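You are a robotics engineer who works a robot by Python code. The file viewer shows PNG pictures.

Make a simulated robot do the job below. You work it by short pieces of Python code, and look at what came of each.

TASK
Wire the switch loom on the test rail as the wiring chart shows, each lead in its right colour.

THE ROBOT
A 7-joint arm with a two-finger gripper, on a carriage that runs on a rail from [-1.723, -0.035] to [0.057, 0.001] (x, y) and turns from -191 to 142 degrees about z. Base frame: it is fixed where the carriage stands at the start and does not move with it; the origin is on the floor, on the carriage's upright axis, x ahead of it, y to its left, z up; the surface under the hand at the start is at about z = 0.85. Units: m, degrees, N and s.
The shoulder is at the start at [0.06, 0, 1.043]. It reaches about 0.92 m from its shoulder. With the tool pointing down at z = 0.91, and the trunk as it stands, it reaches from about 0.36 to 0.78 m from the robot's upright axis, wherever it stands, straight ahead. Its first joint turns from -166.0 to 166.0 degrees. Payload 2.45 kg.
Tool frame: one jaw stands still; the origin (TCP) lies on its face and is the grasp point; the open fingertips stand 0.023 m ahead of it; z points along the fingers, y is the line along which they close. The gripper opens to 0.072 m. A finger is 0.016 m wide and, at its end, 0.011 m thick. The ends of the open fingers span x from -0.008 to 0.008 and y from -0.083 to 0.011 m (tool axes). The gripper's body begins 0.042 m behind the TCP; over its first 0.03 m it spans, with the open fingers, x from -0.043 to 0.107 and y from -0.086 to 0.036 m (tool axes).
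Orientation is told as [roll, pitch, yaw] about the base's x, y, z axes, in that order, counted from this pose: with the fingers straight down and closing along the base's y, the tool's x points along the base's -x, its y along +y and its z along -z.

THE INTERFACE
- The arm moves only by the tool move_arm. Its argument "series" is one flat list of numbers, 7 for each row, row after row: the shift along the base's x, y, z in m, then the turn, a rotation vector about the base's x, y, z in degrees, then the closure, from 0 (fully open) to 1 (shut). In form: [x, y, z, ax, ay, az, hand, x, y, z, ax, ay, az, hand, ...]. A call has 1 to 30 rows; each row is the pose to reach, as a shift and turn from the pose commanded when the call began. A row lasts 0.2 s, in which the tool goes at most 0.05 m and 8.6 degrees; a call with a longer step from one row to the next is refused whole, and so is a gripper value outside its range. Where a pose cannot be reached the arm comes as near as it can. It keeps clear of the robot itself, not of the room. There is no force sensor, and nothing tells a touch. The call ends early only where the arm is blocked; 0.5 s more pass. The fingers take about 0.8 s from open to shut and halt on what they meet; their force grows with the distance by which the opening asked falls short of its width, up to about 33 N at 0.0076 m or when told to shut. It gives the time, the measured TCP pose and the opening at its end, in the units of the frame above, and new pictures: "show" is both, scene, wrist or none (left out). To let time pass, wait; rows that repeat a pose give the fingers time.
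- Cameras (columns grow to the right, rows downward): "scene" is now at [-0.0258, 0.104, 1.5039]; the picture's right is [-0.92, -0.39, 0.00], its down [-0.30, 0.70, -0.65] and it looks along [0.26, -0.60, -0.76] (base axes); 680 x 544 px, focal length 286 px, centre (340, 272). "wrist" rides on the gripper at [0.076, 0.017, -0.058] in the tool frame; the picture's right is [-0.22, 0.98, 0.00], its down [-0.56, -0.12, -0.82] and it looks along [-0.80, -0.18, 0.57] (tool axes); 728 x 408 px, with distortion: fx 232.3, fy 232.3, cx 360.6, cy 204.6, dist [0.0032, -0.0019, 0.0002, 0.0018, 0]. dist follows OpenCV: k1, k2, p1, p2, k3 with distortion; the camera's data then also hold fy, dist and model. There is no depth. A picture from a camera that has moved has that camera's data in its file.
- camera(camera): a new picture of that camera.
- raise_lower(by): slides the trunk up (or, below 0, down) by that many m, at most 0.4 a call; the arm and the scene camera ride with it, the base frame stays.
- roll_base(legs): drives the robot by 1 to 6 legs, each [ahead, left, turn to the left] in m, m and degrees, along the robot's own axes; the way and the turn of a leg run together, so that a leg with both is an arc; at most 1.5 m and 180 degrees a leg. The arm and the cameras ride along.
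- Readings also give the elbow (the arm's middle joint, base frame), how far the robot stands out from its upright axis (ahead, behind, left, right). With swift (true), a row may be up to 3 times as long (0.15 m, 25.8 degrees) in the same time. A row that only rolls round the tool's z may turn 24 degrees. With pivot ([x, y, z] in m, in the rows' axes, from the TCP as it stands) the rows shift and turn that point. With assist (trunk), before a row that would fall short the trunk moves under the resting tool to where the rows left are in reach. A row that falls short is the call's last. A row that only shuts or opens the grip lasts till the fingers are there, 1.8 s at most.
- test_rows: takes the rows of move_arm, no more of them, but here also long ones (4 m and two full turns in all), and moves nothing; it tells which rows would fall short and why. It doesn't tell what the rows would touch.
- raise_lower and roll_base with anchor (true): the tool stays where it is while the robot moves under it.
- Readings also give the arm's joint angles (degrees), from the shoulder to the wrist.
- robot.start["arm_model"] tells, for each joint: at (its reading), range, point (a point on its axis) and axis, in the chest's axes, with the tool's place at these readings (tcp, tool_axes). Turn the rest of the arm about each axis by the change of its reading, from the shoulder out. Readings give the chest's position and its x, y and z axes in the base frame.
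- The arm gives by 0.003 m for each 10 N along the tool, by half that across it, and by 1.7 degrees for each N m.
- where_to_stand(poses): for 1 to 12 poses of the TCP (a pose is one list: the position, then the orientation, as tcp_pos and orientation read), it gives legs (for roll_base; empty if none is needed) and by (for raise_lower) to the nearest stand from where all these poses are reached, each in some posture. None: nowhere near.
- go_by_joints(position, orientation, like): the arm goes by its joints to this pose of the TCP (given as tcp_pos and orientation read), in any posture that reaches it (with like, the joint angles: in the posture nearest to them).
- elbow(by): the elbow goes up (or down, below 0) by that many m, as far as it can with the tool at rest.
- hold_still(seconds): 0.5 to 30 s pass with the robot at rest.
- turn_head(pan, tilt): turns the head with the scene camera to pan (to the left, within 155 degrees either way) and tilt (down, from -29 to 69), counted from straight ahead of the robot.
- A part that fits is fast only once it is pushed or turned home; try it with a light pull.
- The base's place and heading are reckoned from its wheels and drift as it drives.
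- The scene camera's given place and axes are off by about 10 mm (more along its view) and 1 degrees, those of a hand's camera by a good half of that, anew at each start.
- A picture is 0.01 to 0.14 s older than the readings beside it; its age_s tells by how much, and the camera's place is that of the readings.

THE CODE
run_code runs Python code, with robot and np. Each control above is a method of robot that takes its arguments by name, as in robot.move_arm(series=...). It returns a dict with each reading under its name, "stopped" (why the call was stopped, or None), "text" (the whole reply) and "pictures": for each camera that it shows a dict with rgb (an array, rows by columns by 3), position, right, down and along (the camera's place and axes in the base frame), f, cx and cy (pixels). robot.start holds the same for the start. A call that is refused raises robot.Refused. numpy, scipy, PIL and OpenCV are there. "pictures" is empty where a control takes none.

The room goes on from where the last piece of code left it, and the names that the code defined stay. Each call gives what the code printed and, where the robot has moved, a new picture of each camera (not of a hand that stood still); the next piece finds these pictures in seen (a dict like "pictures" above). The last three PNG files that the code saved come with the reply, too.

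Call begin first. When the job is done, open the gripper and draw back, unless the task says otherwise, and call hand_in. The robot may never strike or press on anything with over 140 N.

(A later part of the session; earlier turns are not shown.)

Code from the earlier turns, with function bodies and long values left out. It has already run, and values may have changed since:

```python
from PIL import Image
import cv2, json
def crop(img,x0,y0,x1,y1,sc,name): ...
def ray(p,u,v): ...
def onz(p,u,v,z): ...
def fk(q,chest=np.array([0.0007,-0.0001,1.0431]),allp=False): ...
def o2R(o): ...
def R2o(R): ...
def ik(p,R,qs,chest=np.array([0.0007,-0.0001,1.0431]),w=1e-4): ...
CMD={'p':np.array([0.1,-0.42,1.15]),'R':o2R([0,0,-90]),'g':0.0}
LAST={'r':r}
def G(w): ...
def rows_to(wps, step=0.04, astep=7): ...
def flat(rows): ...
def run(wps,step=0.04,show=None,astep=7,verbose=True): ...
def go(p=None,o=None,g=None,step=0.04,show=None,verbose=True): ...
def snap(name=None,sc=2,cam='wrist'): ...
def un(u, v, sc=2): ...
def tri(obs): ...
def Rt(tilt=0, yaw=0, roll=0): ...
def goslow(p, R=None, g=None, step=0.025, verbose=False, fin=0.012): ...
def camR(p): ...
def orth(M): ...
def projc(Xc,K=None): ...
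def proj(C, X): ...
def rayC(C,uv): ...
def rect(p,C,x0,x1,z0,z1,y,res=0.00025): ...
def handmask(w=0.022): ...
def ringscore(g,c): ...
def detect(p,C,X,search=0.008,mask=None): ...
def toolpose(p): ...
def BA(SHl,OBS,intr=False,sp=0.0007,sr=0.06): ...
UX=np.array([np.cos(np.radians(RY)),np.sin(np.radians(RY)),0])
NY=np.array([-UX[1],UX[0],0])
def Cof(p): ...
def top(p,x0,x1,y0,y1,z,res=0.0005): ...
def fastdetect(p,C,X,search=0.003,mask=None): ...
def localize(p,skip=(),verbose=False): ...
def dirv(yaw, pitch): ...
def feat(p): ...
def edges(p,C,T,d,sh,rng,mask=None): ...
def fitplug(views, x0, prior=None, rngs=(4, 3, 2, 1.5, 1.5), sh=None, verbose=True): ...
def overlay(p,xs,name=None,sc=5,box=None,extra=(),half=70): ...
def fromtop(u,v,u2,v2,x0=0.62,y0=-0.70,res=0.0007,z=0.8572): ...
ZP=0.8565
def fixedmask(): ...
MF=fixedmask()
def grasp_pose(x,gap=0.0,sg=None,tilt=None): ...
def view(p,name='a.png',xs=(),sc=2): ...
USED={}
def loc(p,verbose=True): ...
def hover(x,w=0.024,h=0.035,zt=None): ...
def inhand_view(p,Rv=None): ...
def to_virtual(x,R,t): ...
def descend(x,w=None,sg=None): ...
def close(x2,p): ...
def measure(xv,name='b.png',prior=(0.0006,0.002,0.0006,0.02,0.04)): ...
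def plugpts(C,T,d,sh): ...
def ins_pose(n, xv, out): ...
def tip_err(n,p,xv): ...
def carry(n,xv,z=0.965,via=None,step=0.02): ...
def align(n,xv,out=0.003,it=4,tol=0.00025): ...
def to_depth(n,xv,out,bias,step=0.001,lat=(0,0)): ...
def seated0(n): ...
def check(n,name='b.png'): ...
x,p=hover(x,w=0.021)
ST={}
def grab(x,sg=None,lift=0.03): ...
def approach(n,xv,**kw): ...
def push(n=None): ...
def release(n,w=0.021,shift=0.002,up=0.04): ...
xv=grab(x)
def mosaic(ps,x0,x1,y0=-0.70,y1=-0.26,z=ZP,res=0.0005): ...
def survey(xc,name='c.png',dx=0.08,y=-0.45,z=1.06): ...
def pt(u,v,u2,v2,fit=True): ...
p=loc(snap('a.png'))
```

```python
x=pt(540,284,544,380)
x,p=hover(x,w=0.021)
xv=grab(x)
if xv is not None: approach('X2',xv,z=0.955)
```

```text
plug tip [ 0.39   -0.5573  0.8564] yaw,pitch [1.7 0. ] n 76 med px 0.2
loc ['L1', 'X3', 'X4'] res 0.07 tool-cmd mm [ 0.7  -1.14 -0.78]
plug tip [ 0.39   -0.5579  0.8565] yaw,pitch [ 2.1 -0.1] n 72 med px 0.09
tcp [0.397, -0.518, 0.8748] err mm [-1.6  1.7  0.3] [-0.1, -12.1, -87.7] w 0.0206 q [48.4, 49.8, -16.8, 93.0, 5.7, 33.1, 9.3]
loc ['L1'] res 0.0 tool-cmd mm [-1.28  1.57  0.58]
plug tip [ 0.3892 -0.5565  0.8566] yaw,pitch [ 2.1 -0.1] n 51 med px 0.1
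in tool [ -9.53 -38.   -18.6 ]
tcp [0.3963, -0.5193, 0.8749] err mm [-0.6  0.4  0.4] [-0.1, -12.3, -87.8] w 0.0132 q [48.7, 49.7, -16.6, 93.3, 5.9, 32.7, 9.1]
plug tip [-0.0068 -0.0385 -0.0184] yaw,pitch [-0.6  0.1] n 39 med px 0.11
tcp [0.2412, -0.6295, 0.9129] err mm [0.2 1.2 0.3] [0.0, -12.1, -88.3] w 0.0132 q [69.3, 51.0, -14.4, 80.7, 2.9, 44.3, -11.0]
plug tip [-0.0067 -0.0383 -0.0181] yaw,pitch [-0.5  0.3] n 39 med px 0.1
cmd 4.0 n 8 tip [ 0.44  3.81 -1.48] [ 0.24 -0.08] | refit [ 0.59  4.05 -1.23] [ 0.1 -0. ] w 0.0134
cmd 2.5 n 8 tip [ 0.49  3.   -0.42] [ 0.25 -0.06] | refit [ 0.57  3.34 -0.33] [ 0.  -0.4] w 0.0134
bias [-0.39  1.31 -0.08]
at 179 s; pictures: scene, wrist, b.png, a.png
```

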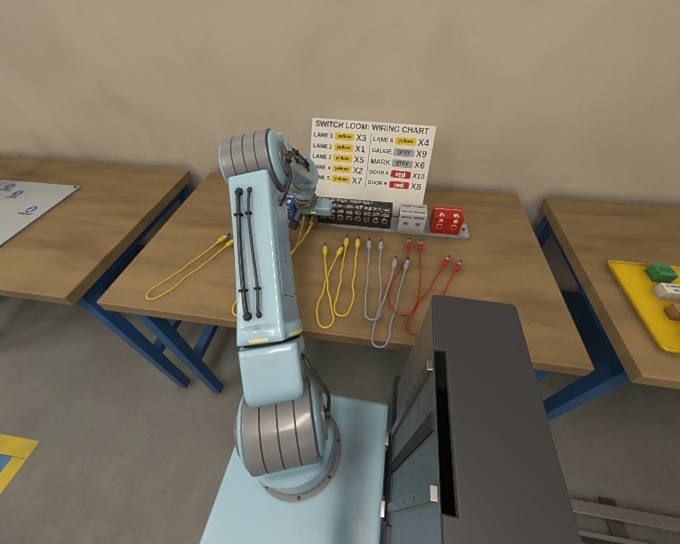

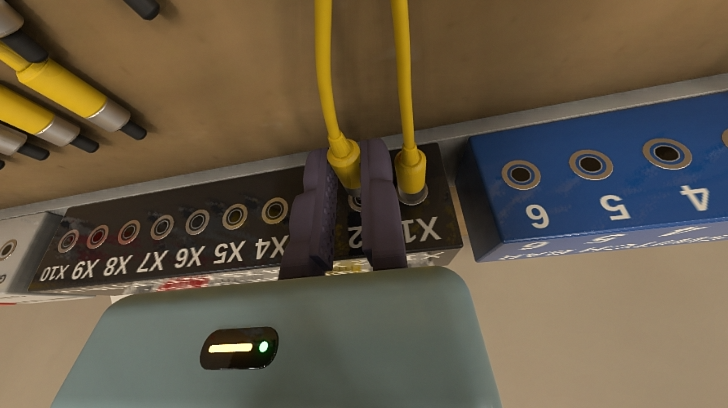

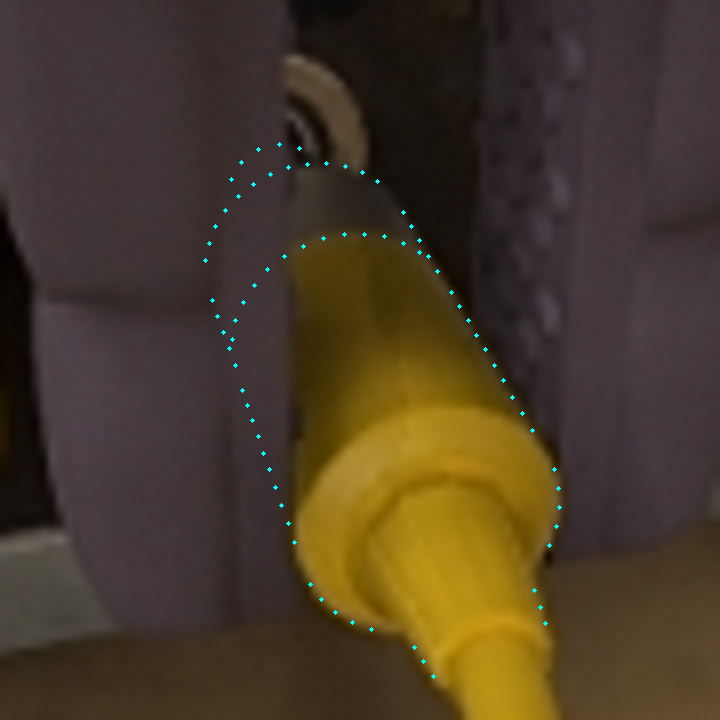

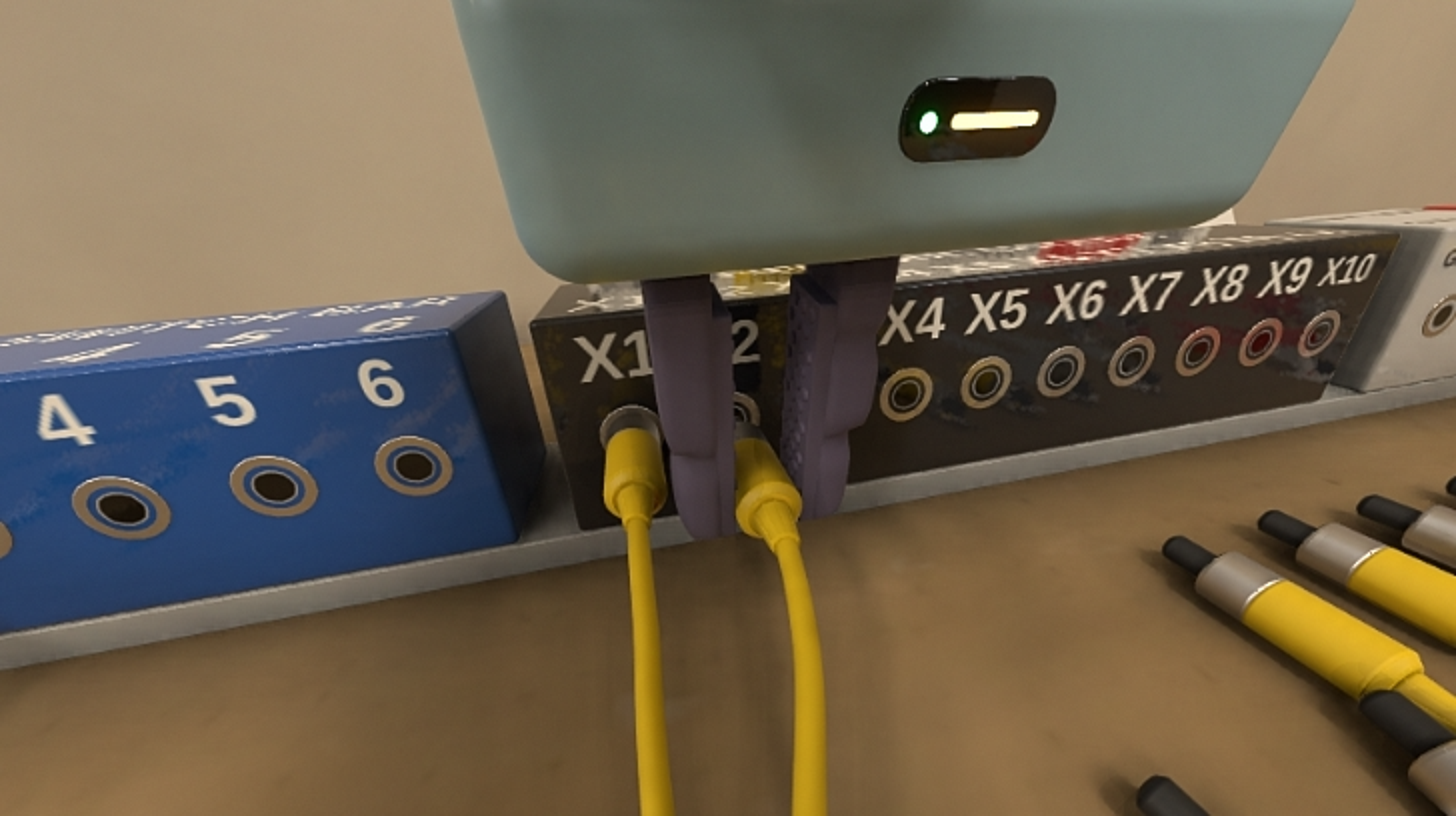

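```python
if push():
    release('X2',shift=0.0018);p=check('X2');survey(0.33,dx=0.11)
```

```text
cmd -4.5 n 8 tip [-0.18 -3.4   0.07] [ 0.2  -0.43] | refit [ 0.1  -3.74  0.49] [0.6 0.7] w 0.0134
cmd -12.0 n 8 tip [-0.2  -7.83  0.04] [-0.16 -0.61] | refit [ 0.06 -8.21  0.49] [0.3 0.6] w 0.0134
cmd -15.5 n 8 tip [ -0.2  -12.01  -0.04] [-0.18 -0.51] | refit [ -0.09 -12.2    0.17] [-0.1  0.1] w 0.0134
cmd -17.0 n 8 tip [ -0.2  -12.02  -0.07] [-0.28 -0.65] | refit [ -0.02 -12.04   0.13] [-0.2 -0.4] w 0.0134
cmd -10.4 n 8 tip [ -0.23 -12.04   0.02] [0.14 0.13] | refit [ -0.08 -12.16   0.17] [0.2 0.5] w 0.0134
pull test moved mm -0.02
tcp [0.2431, -0.6403, 0.9525] err mm [-0.4  0.3 -0. ] [0.0, -12.1, -88.7] w 0.0204 q [69.0, 49.5, -15.6, 76.0, 0.3, 51.8, -12.0]
check X2 n 8 [ -0.04 -11.54   0.02] [ 1.  -0.8]
at 195 s; pictures: scene, wrist, b.png, c.png
```

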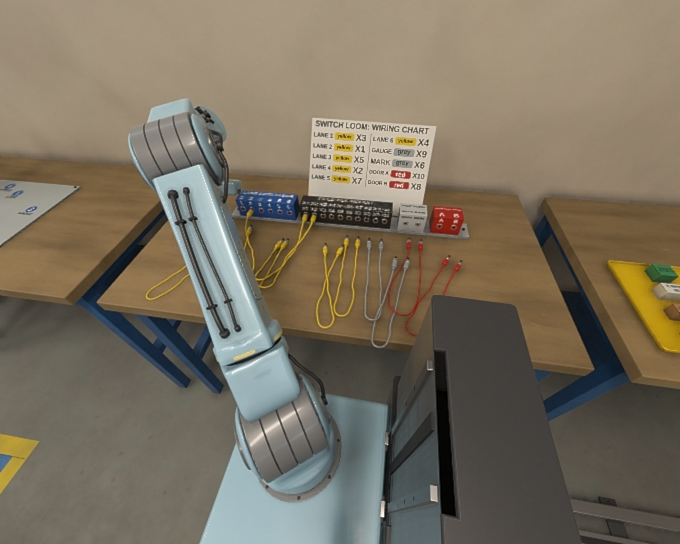

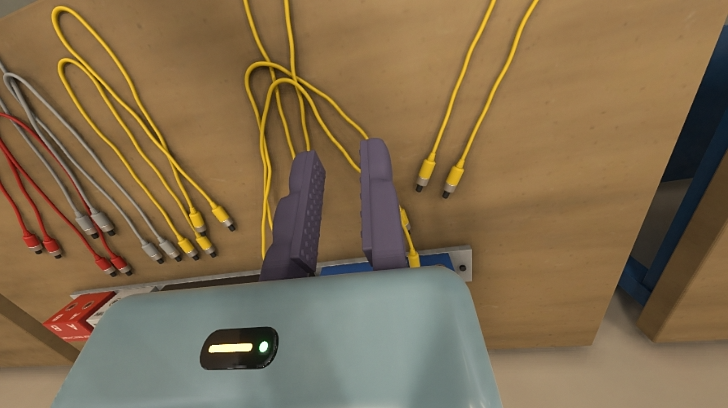

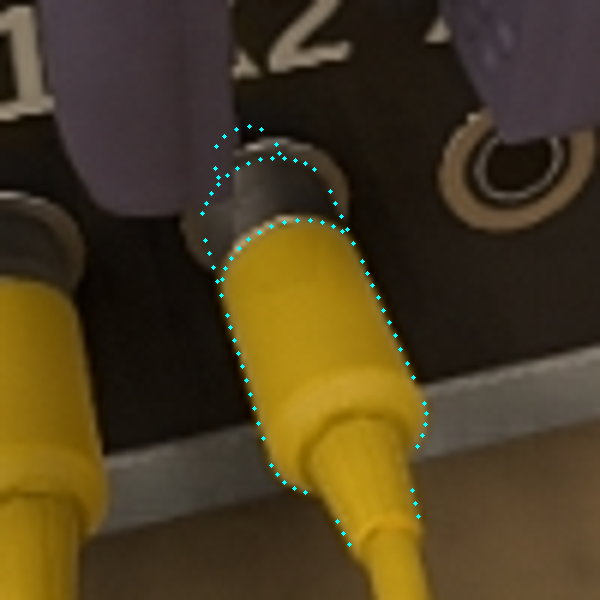

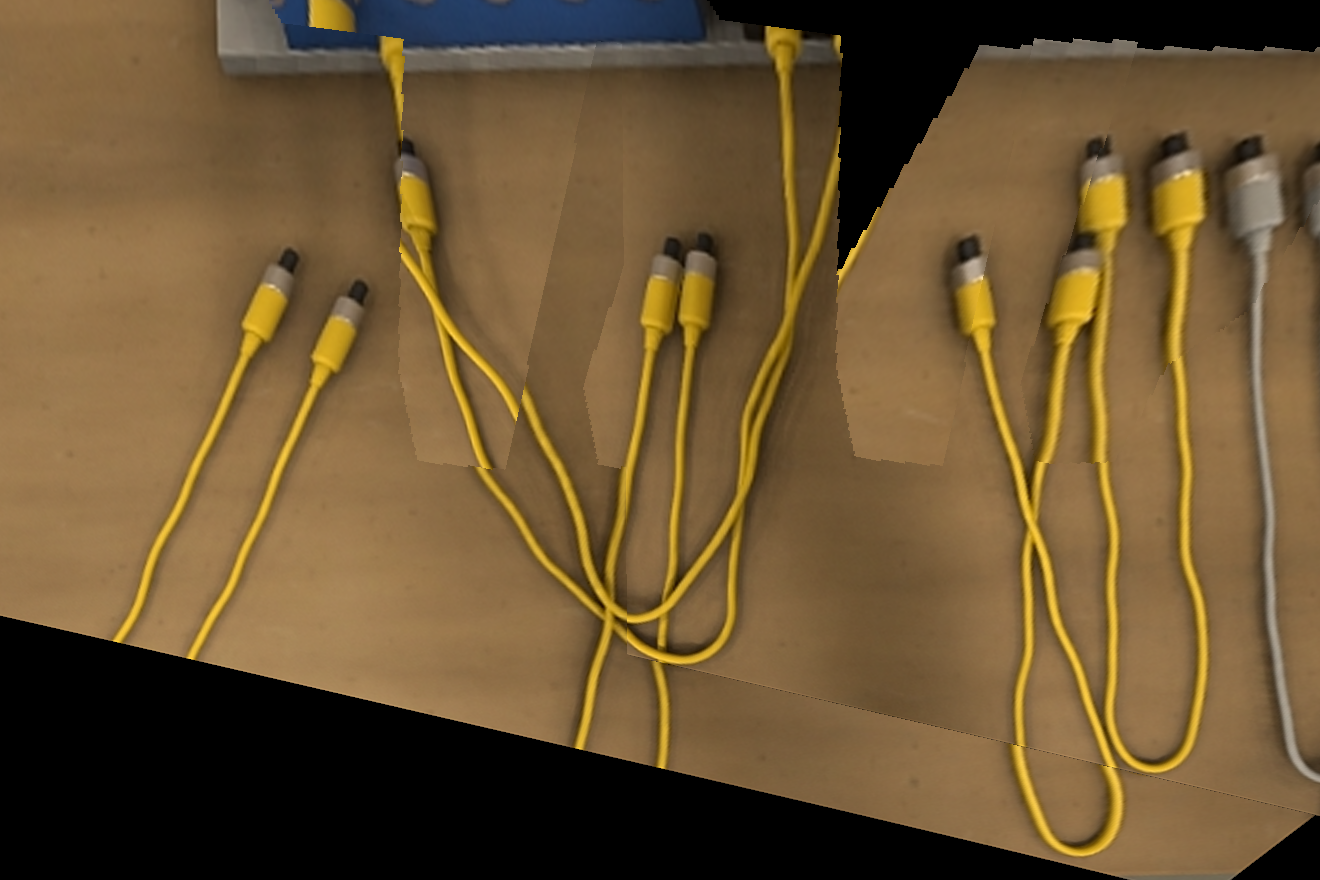

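```python
x=pt(406,140,421,238)
V=[]
for p_,R_,nm in [((0.41,-0.585,0.96),Rt(-5,10),'a.png'),((0.485,-0.585,0.96),Rt(-5,0),'b.png')]:
    goslow(p_,R_,G(0.021));V.append(loc(snap()));
x=fitplug(V,x,prior=[.004,.004,.0002,.15,.01],rngs=(3,2,1.5))
view(V[0],'a.png',[x]);view(V[1],'b.png',[x])
```

```text
plug tip [ 0.4577 -0.6288  0.857 ] yaw,pitch [10.2 -0.9] n 103 med px 0.13
loc ['L1', 'X4', 'X5'] res 0.03 tool-cmd mm [-0.86 -0.53  0.25]
loc ['L5', 'L6'] res 0.03 tool-cmd mm [-0.36 -0.83 -0.77]
plug tip [ 0.4585 -0.6298  0.8566] yaw,pitch [10.3 -0.1] n 131 med px 0.12
at 199 s; pictures: scene, wrist, a.png, b.png
```

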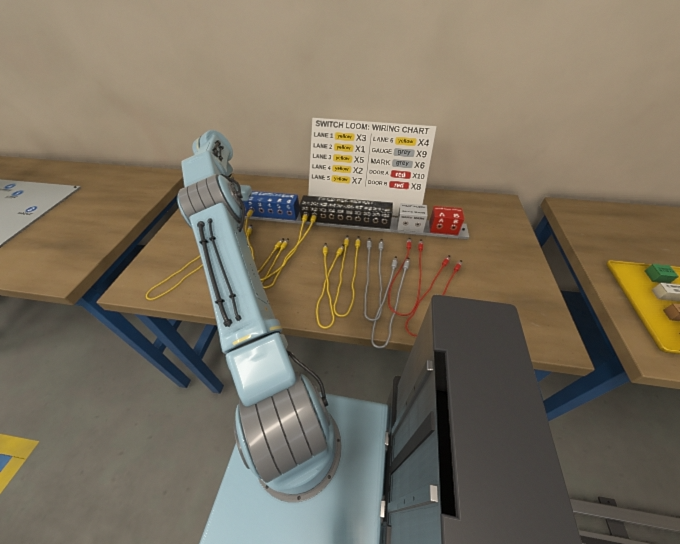

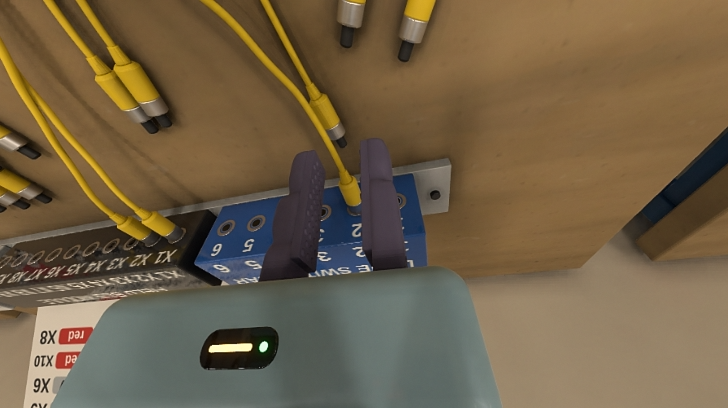

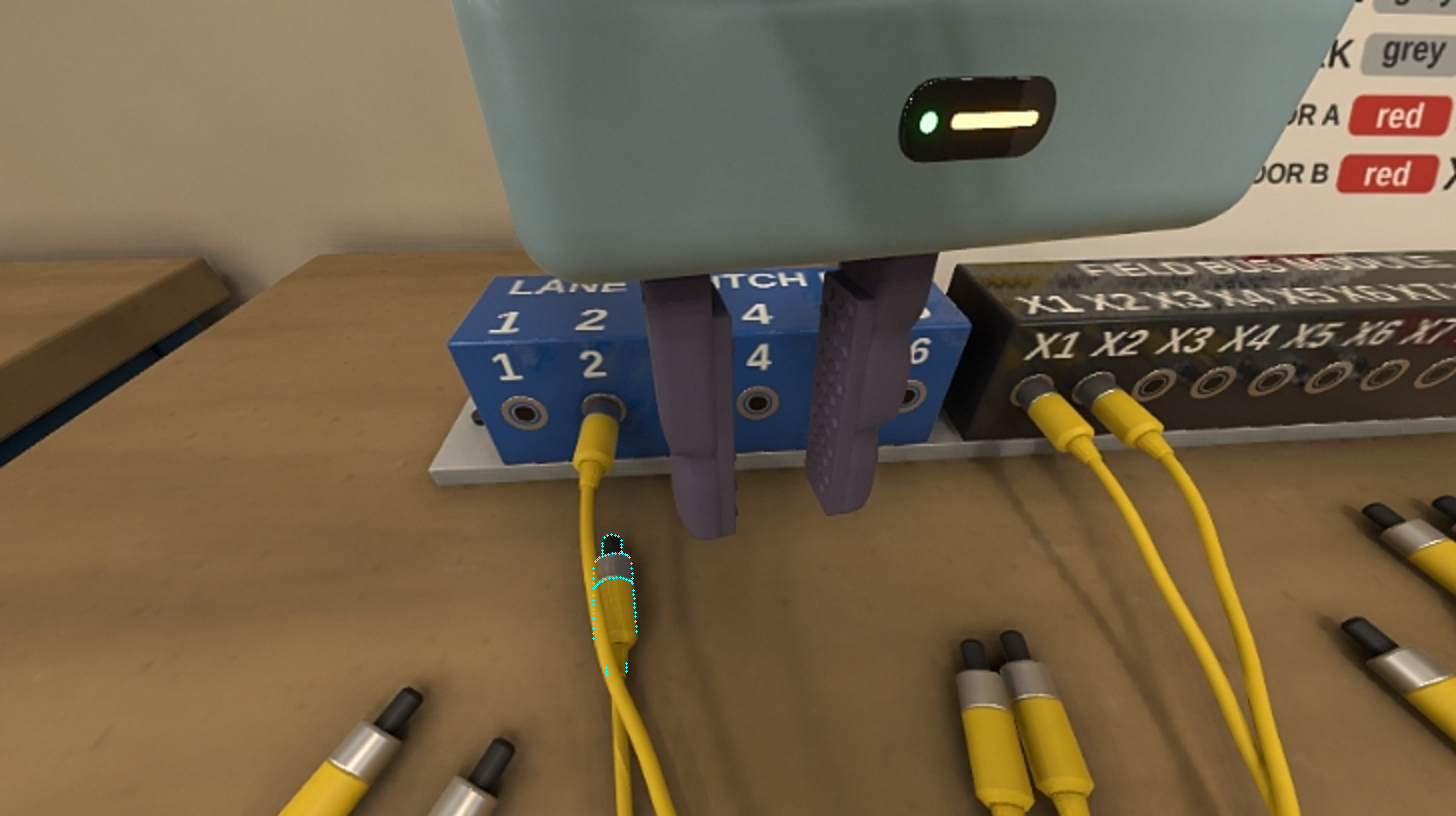

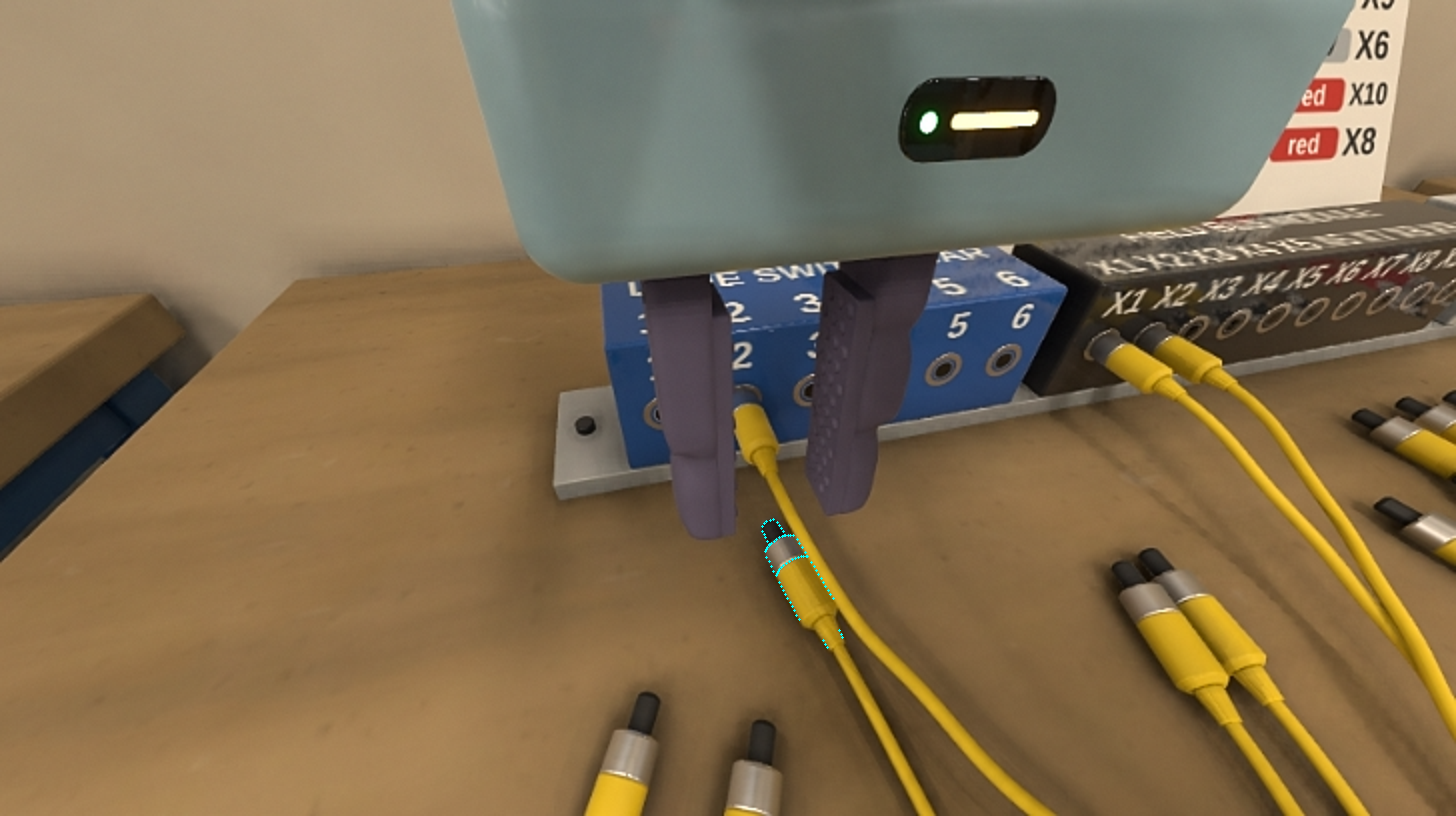

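```python
def cable3d(pa,A,pb,B):
    A=np.array([un(*a) for a in A]);B=np.array([un(*b) for b in B]);out=[]
    Bd=np.vstack([np.linspace(B[i],B[i+1],40) for i in range(len(B)-1)])
    Ca,Cb=Cof(pa),Cof(pb);db=rayC(Cb,Bd)
    for da in rayC(Ca,A):
        n=np.cross(da,db);dist=abs(n@(Cb[1]-Ca[1]))/np.linalg.norm(n,axis=1);j=dist.argmin()
        M=np.c_[da,-db[j]];l=np.linalg.lstsq(M,Cb[1]-Ca[1],rcond=None)[0];out.append(np.r_[Ca[1]+da*l[0],dist[j]])
    return np.array(out)
cb=cable3d(V[0],[(587,500),(587,540),(591,580),(597,620),(606,660),(620,695),(645,745),(668,810)],V[1],[(770,475),(793,523),(822,580),(850,622),(900,675),(950,730),(1000,780),(1045,815)])
t,R=grasp_pose(x,0.0025);print(t);print(cb.round(4));print(((cb[:,:3]-t)@Rt(0,np.degrees(x[3]))*1e3).round(1))
```

```text
[ 0.46162169 -0.59081396  0.87463885]
[[ 4.602e-01 -6.225e-01  8.924e-01  2.000e-04]
 [ 4.579e-01 -6.074e-01  8.897e-01  1.000e-04]
 [ 4.551e-01 -5.948e-01  8.856e-01  1.000e-04]
 [ 4.519e-01 -5.833e-01  8.817e-01  1.000e-04]
 [ 4.478e-01 -5.722e-01  8.791e-01  2.000e-04]
 [ 4.427e-01 -5.632e-01  8.769e-01  2.000e-04]
 [ 4.350e-01 -5.519e-01  8.720e-01  1.000e-04]
 [ 4.278e-01 -5.378e-01  8.708e-01  1.000e-04]]
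[[-30.9  -7.1 -17.8]
 [-15.7  -6.6 -15.1]
 [ -2.8  -7.2 -10.9]
 [  9.2  -8.3  -7.1]
 [ 20.8 -10.3  -4.5]
 [ 30.6 -13.7  -2.3]
 [ 43.1 -19.3   2.7]
 [ 58.2 -23.8   3.9]]
at 199 s; pictures: none, as the robot has not moved
```

```python
t,R=grasp_pose(x,0.0025);ey=R[:,1];g=G(0.021)
run([(t-ey*0.027+[0,0,0.07],R,g,0.015),(t-ey*0.027+[0,0,0.019],R,g,0.008),(t+[0,0,0.019],R,g,0.004)])
p=loc(snap());x1=fitplug([dict(p,mask=MF)],x,prior=[.002,.002,.0002,.05,.01],rngs=(3,2,1.5));view(p,'a.png',[x1])
```

```text
tcp [0.462, -0.5892, 0.8947] err mm [0.4 1.6 1.1] [-0.1, -12.0, -79.6] w 0.0204 q [51.8, 58.6, -12.5, 66.9, -5.0, 51.6, 3.1]
loc ['L5', 'L6'] res 0.02 tool-cmd mm [0.57 1.63 0.45]
plug tip [ 0.4588 -0.6299  0.8565] yaw,pitch [10.2  0.1] n 62 med px 0.1
at 203 s; pictures: scene, wrist, a.png
```

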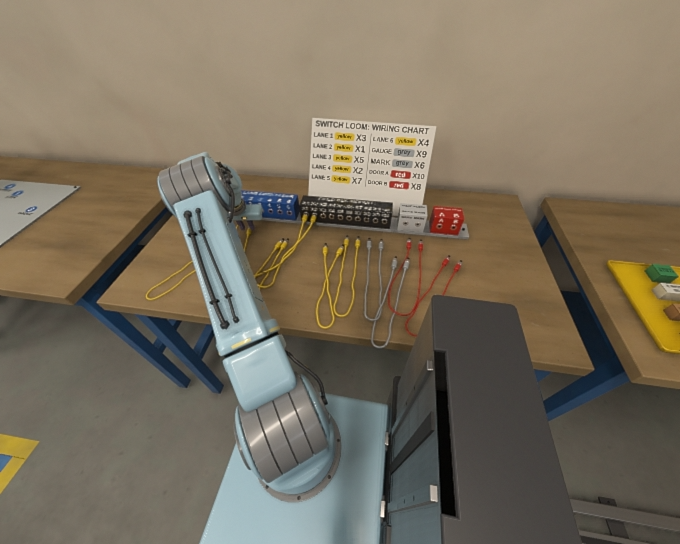

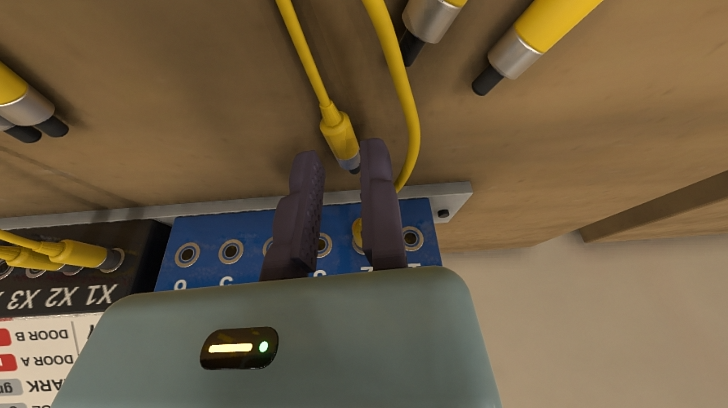

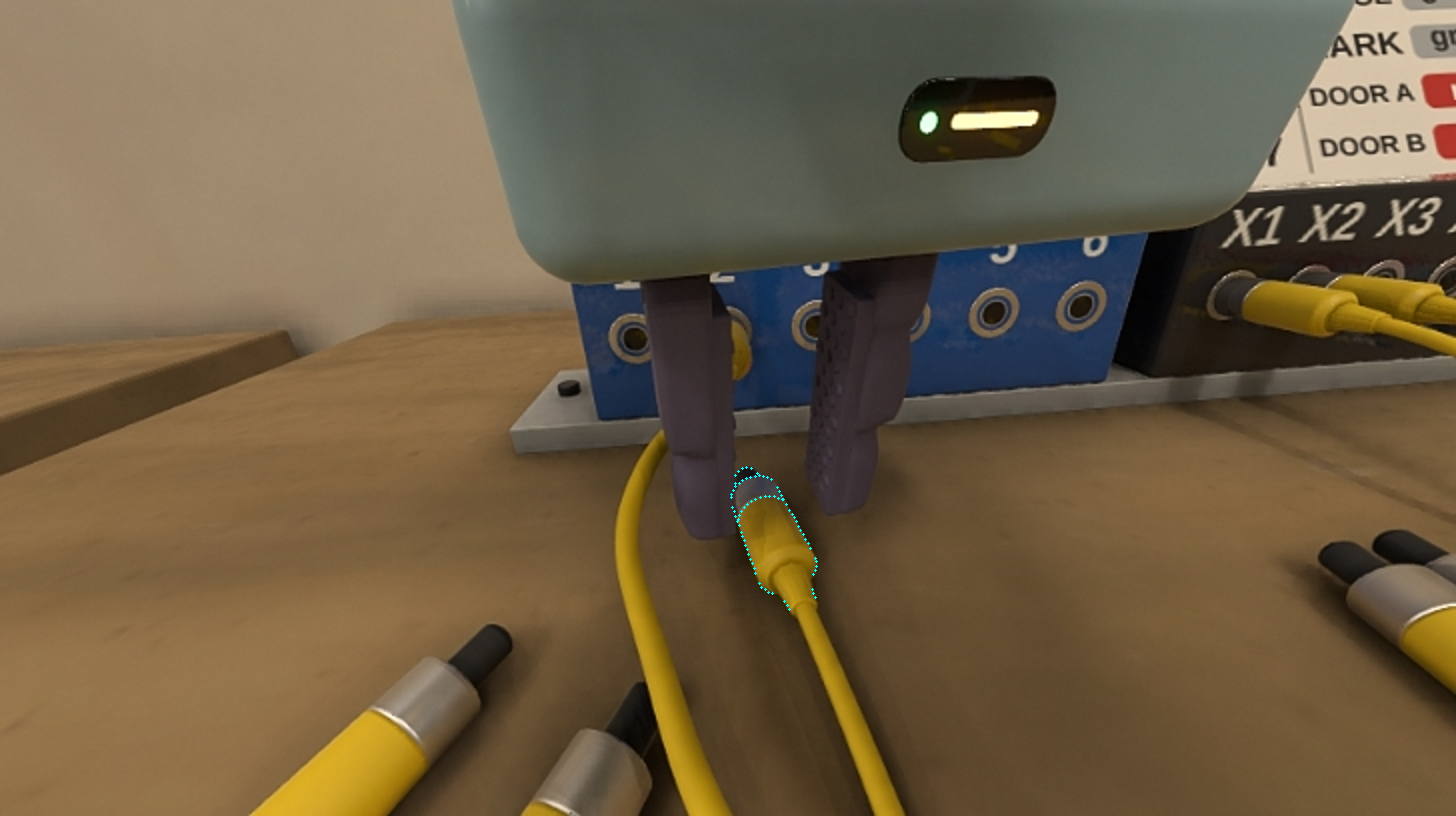

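```python
xv=grab(x1,lift=0.008)
if xv is not None:
    go(CMD['p']+[-0.05,0.02,0.008],step=0.008)
    approach('L4',xv,z=0.922)
```

```text
tcp [0.4616, -0.5913, 0.8752] err mm [-0.3 -0.4  0.7] [-0.1, -12.0, -79.6] w 0.0204 q [52.2, 60.3, -12.2, 66.7, -4.3, 49.7, 3.4]
loc [] res 0.0 tool-cmd mm [-0.76 -0.95  1.26]
plug tip [ 0.459  -0.6304  0.8566] yaw,pitch [10.1 -0.2] n 48 med px 0.1
in tool [ -9.07 -37.58 -19.12]
tcp [0.4605, -0.5907, 0.8763] err mm [-0.1  0.4  1.8] [-0.1, -12.0, -79.6] w 0.0135 q [52.3, 60.1, -12.1, 67.0, -4.2, 49.6, 3.3]
plug tip [-0.0065 -0.0381 -0.0191] yaw,pitch [-0.2  0.4] n 38 med px 0.13
tcp [0.4112, -0.5715, 0.8916] err mm [ 0.6 -0.4  1.1] [0.0, -12.0, -79.6] w 0.0135 q [54.7, 53.1, -11.3, 79.9, -2.4, 42.3, 1.6]
tcp [0.4015, -0.6278, 0.9143] err mm [2.4 0.3 0.8] [-0.1, -11.8, -88.4] w 0.0135 q [56.7, 58.3, -15.1, 64.2, -4.4, 56.1, 3.6]
plug tip [-0.0062 -0.0384 -0.0191] yaw,pitch [0.4 0.9] n 38 med px 0.11
cmd 4.0 n 6 tip [-0.49  4.01  0.09] [0.07 0.25] | refit [-0.53  3.89 -0.03] [0.2 0.2] w 0.0135
cmd 2.5 n 6 tip [-0.47  2.17  0.47] [0.07 0.25] | refit [-0.54  1.68  0.52] [0.4 1. ] w 0.0135
bias [0.66 0.31 0.26]
at 214 s; pictures: scene, wrist, b.png, a.png
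```

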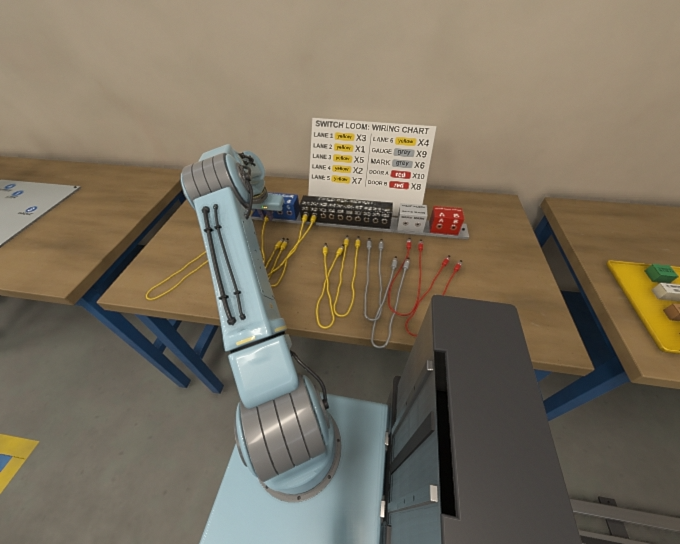

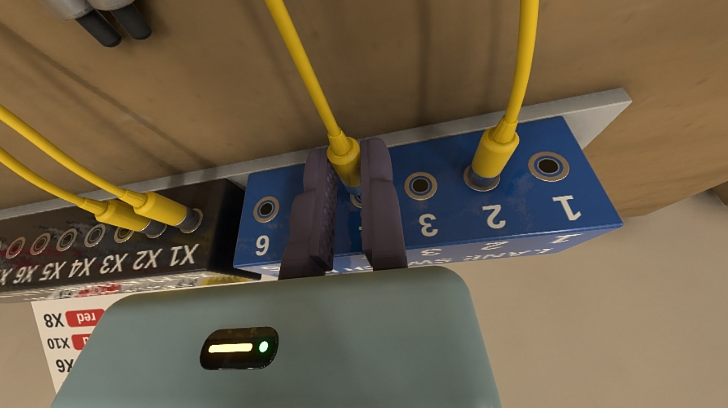

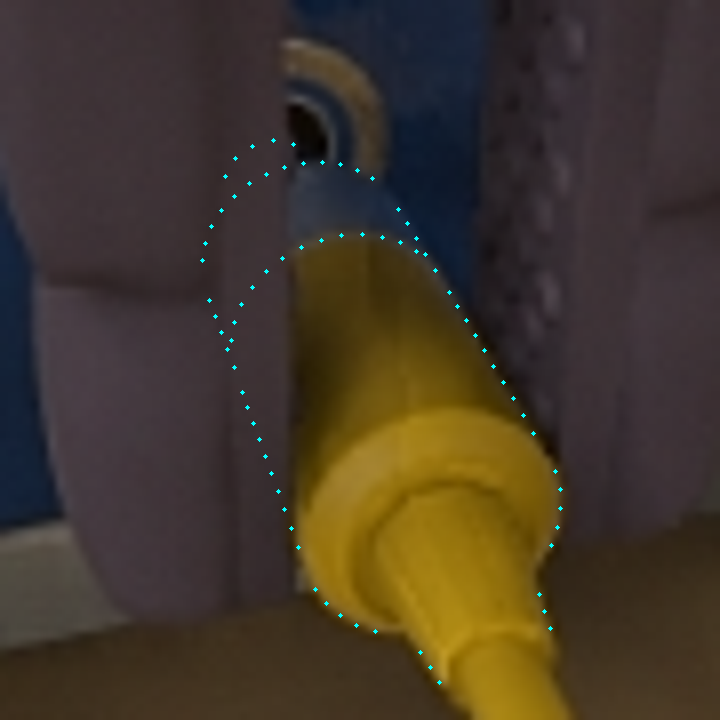

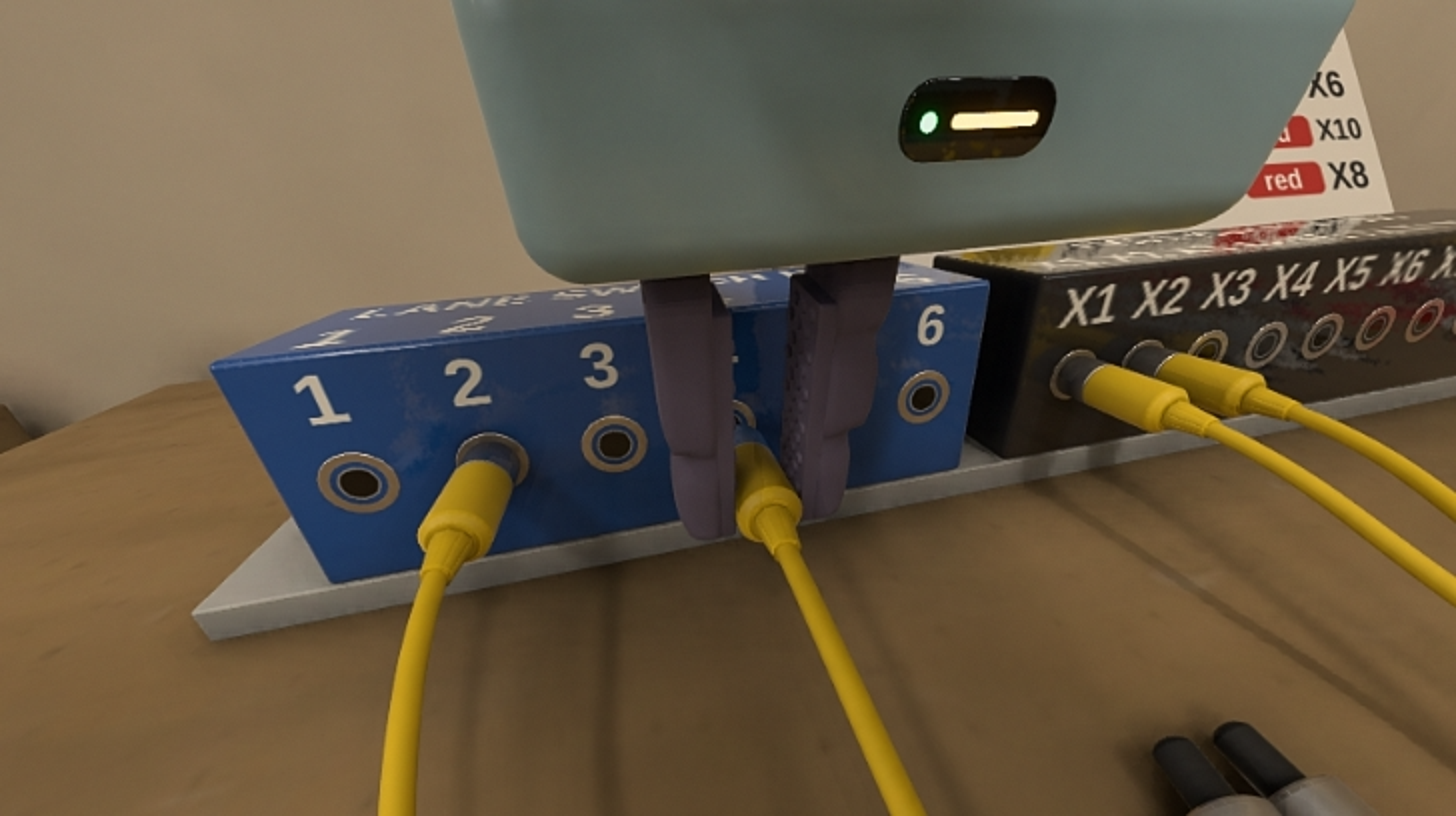

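```python
if push():
    release('L4');p=check('L4');survey(0.33,dx=0.12)
    goslow((0.325,-0.565,0.94),Rt(0),G(0.021));p=loc(snap('a.png'))
```

```text
cmd -4.5 n 6 tip [ 0.16 -3.32  0.2 ] [0.15 0.15] | refit [ 0.14 -3.86  0.28] [0.6 1. ] w 0.0135
cmd -12.0 n 6 tip [ 0.17 -7.83  0.15] [ 0.02 -0.45] | refit [ 0.21 -8.68  0.41] [0.7 1.2] w 0.0135
cmd -15.5 n 5 tip [  0.16 -12.12   0.05] [ 0.01 -0.57] | refit [ -0.02 -12.69  -0.16] [ 0.3 -0. ] w 0.0135
cmd -17.0 n 6 tip [  0.13 -12.13   0.06] [-0.14 -0.56] | refit [  0.05 -12.55  -0.1 ] [ 0.2 -0.2] w 0.0135
cmd -10.5 n 5 tip [  0.14 -12.15   0.14] [0.21 0.24] | refit [  0.06 -12.61  -0.1 ] [0.5 0.5] w 0.0135
pull test moved mm -0.02
tcp [0.4, -0.636, 0.9529] err mm [-0.6  0.8 -0.6] [0.0, -10.9, -88.9] w 0.0202 q [57.3, 57.3, -15.8, 58.8, -6.9, 64.7, 1.1]
check L4 n 6 [  0.05 -11.59  -0.07] [ 2.2 -0.6]
loc ['L5', 'L3', 'L1', 'X4', 'X5', 'X6', 'X7', 'X8'] res 0.1 tool-cmd mm [-1.35  1.02  1.24]
at 233 s; pictures: scene, wrist, b.png, c.png, a.png
```

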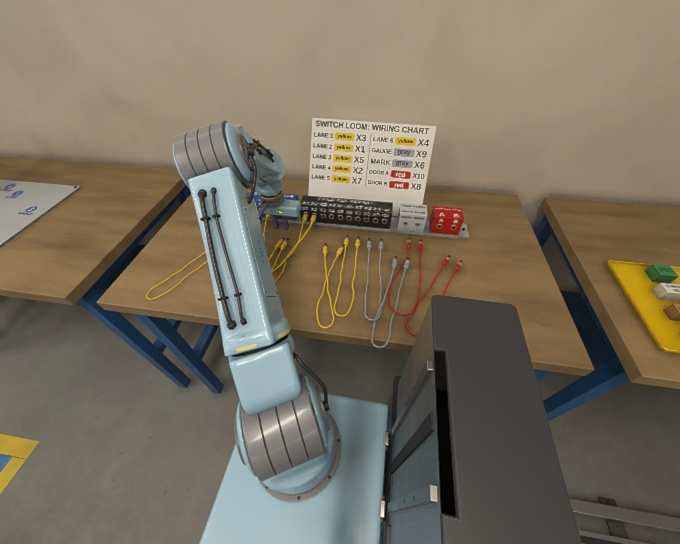

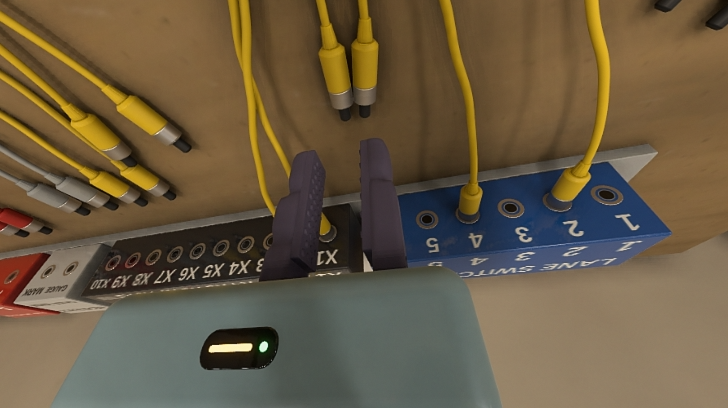

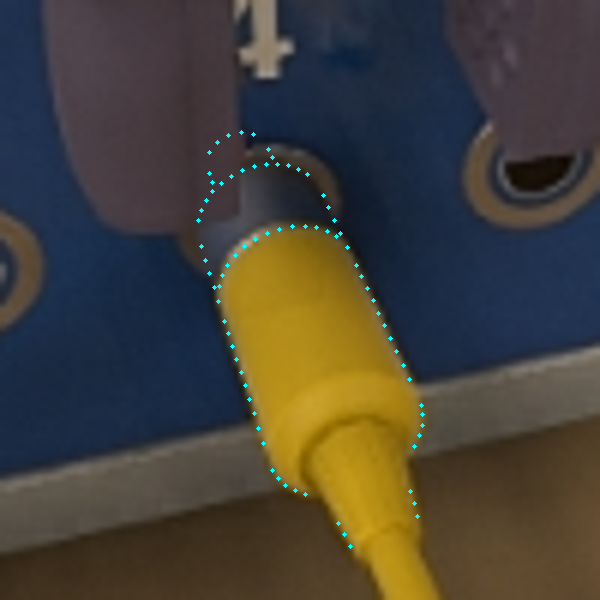

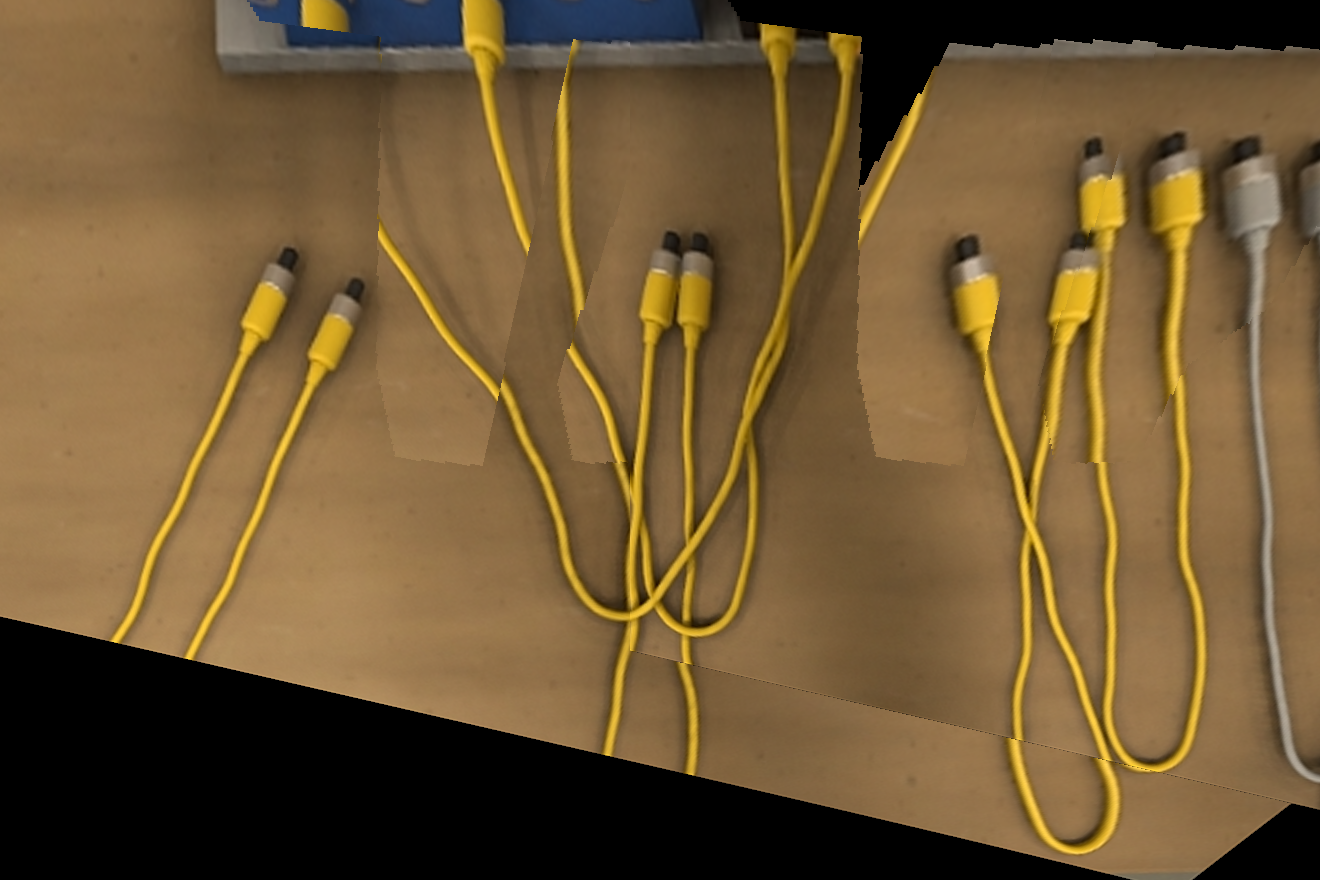

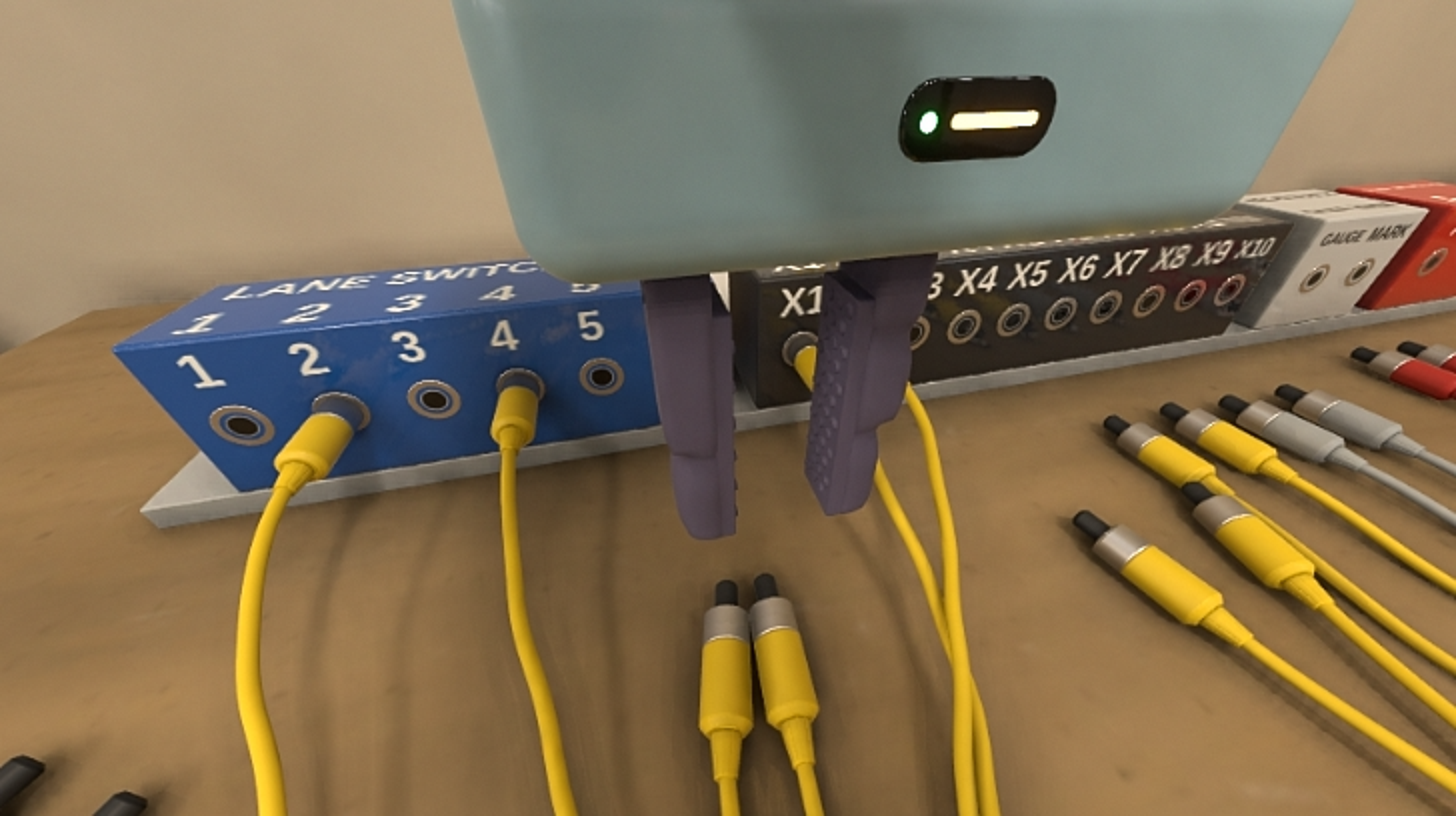

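```python
xa=pt(672,233,656,325);xb=pt(701,233,694,325)
xa=fitplug([p],xa,prior=[.004,.004,.0002,.15,.01],rngs=(3,2,1.5));xb=fitplug([p],xb,prior=[.004,.004,.0002,.15,.01],rngs=(3,2,1.5))
ca=xa[:3]-dirv(*xa[3:])*0.066;cb_=xb[:3]-dirv(*xb[3:])*0.066;print(ca,cb_)
t,R=grasp_pose(xb,-0.0075+0.0035,sg=0.066);ey=R[:,1];g=G(0.032)
goslow(t+[0,0,0.03],R,g);run([(t+[0,0,0.016],R,g,0.004)]);p=loc(snap());view(p,'a.png',[xa,xb])
print(t)
```

```text
plug tip [ 0.3233 -0.5827  0.8565] yaw,pitch [-12.5   0. ] n 70 med px 0.16
plug tip [ 0.3099 -0.5821  0.8564] yaw,pitch [-5.4  0.2] n 77 med px 0.12
plug tip [ 0.3228 -0.5832  0.8565] yaw,pitch [-12.1   0. ] n 71 med px 0.1
plug tip [ 0.3094 -0.5826  0.8564] yaw,pitch [-4.8  0. ] n 73 med px 0.1
[ 0.33665993 -0.5186364   0.85648168] [ 0.31491876 -0.51677998  0.85638648]
tcp [0.3185, -0.5133, 0.8898] err mm [-0.2 -0.  -0.6] [0.1, -12.1, -94.7] w 0.0319 q [52.6, 44.7, -19.3, 102.5, 10.9, 28.6, 6.4]
loc ['L3'] res 0.0 tool-cmd mm [ 0.01  0.79 -0.13]
[ 0.31872542 -0.51325894  0.87438648]
at 236 s; pictures: scene, wrist, a.png
```

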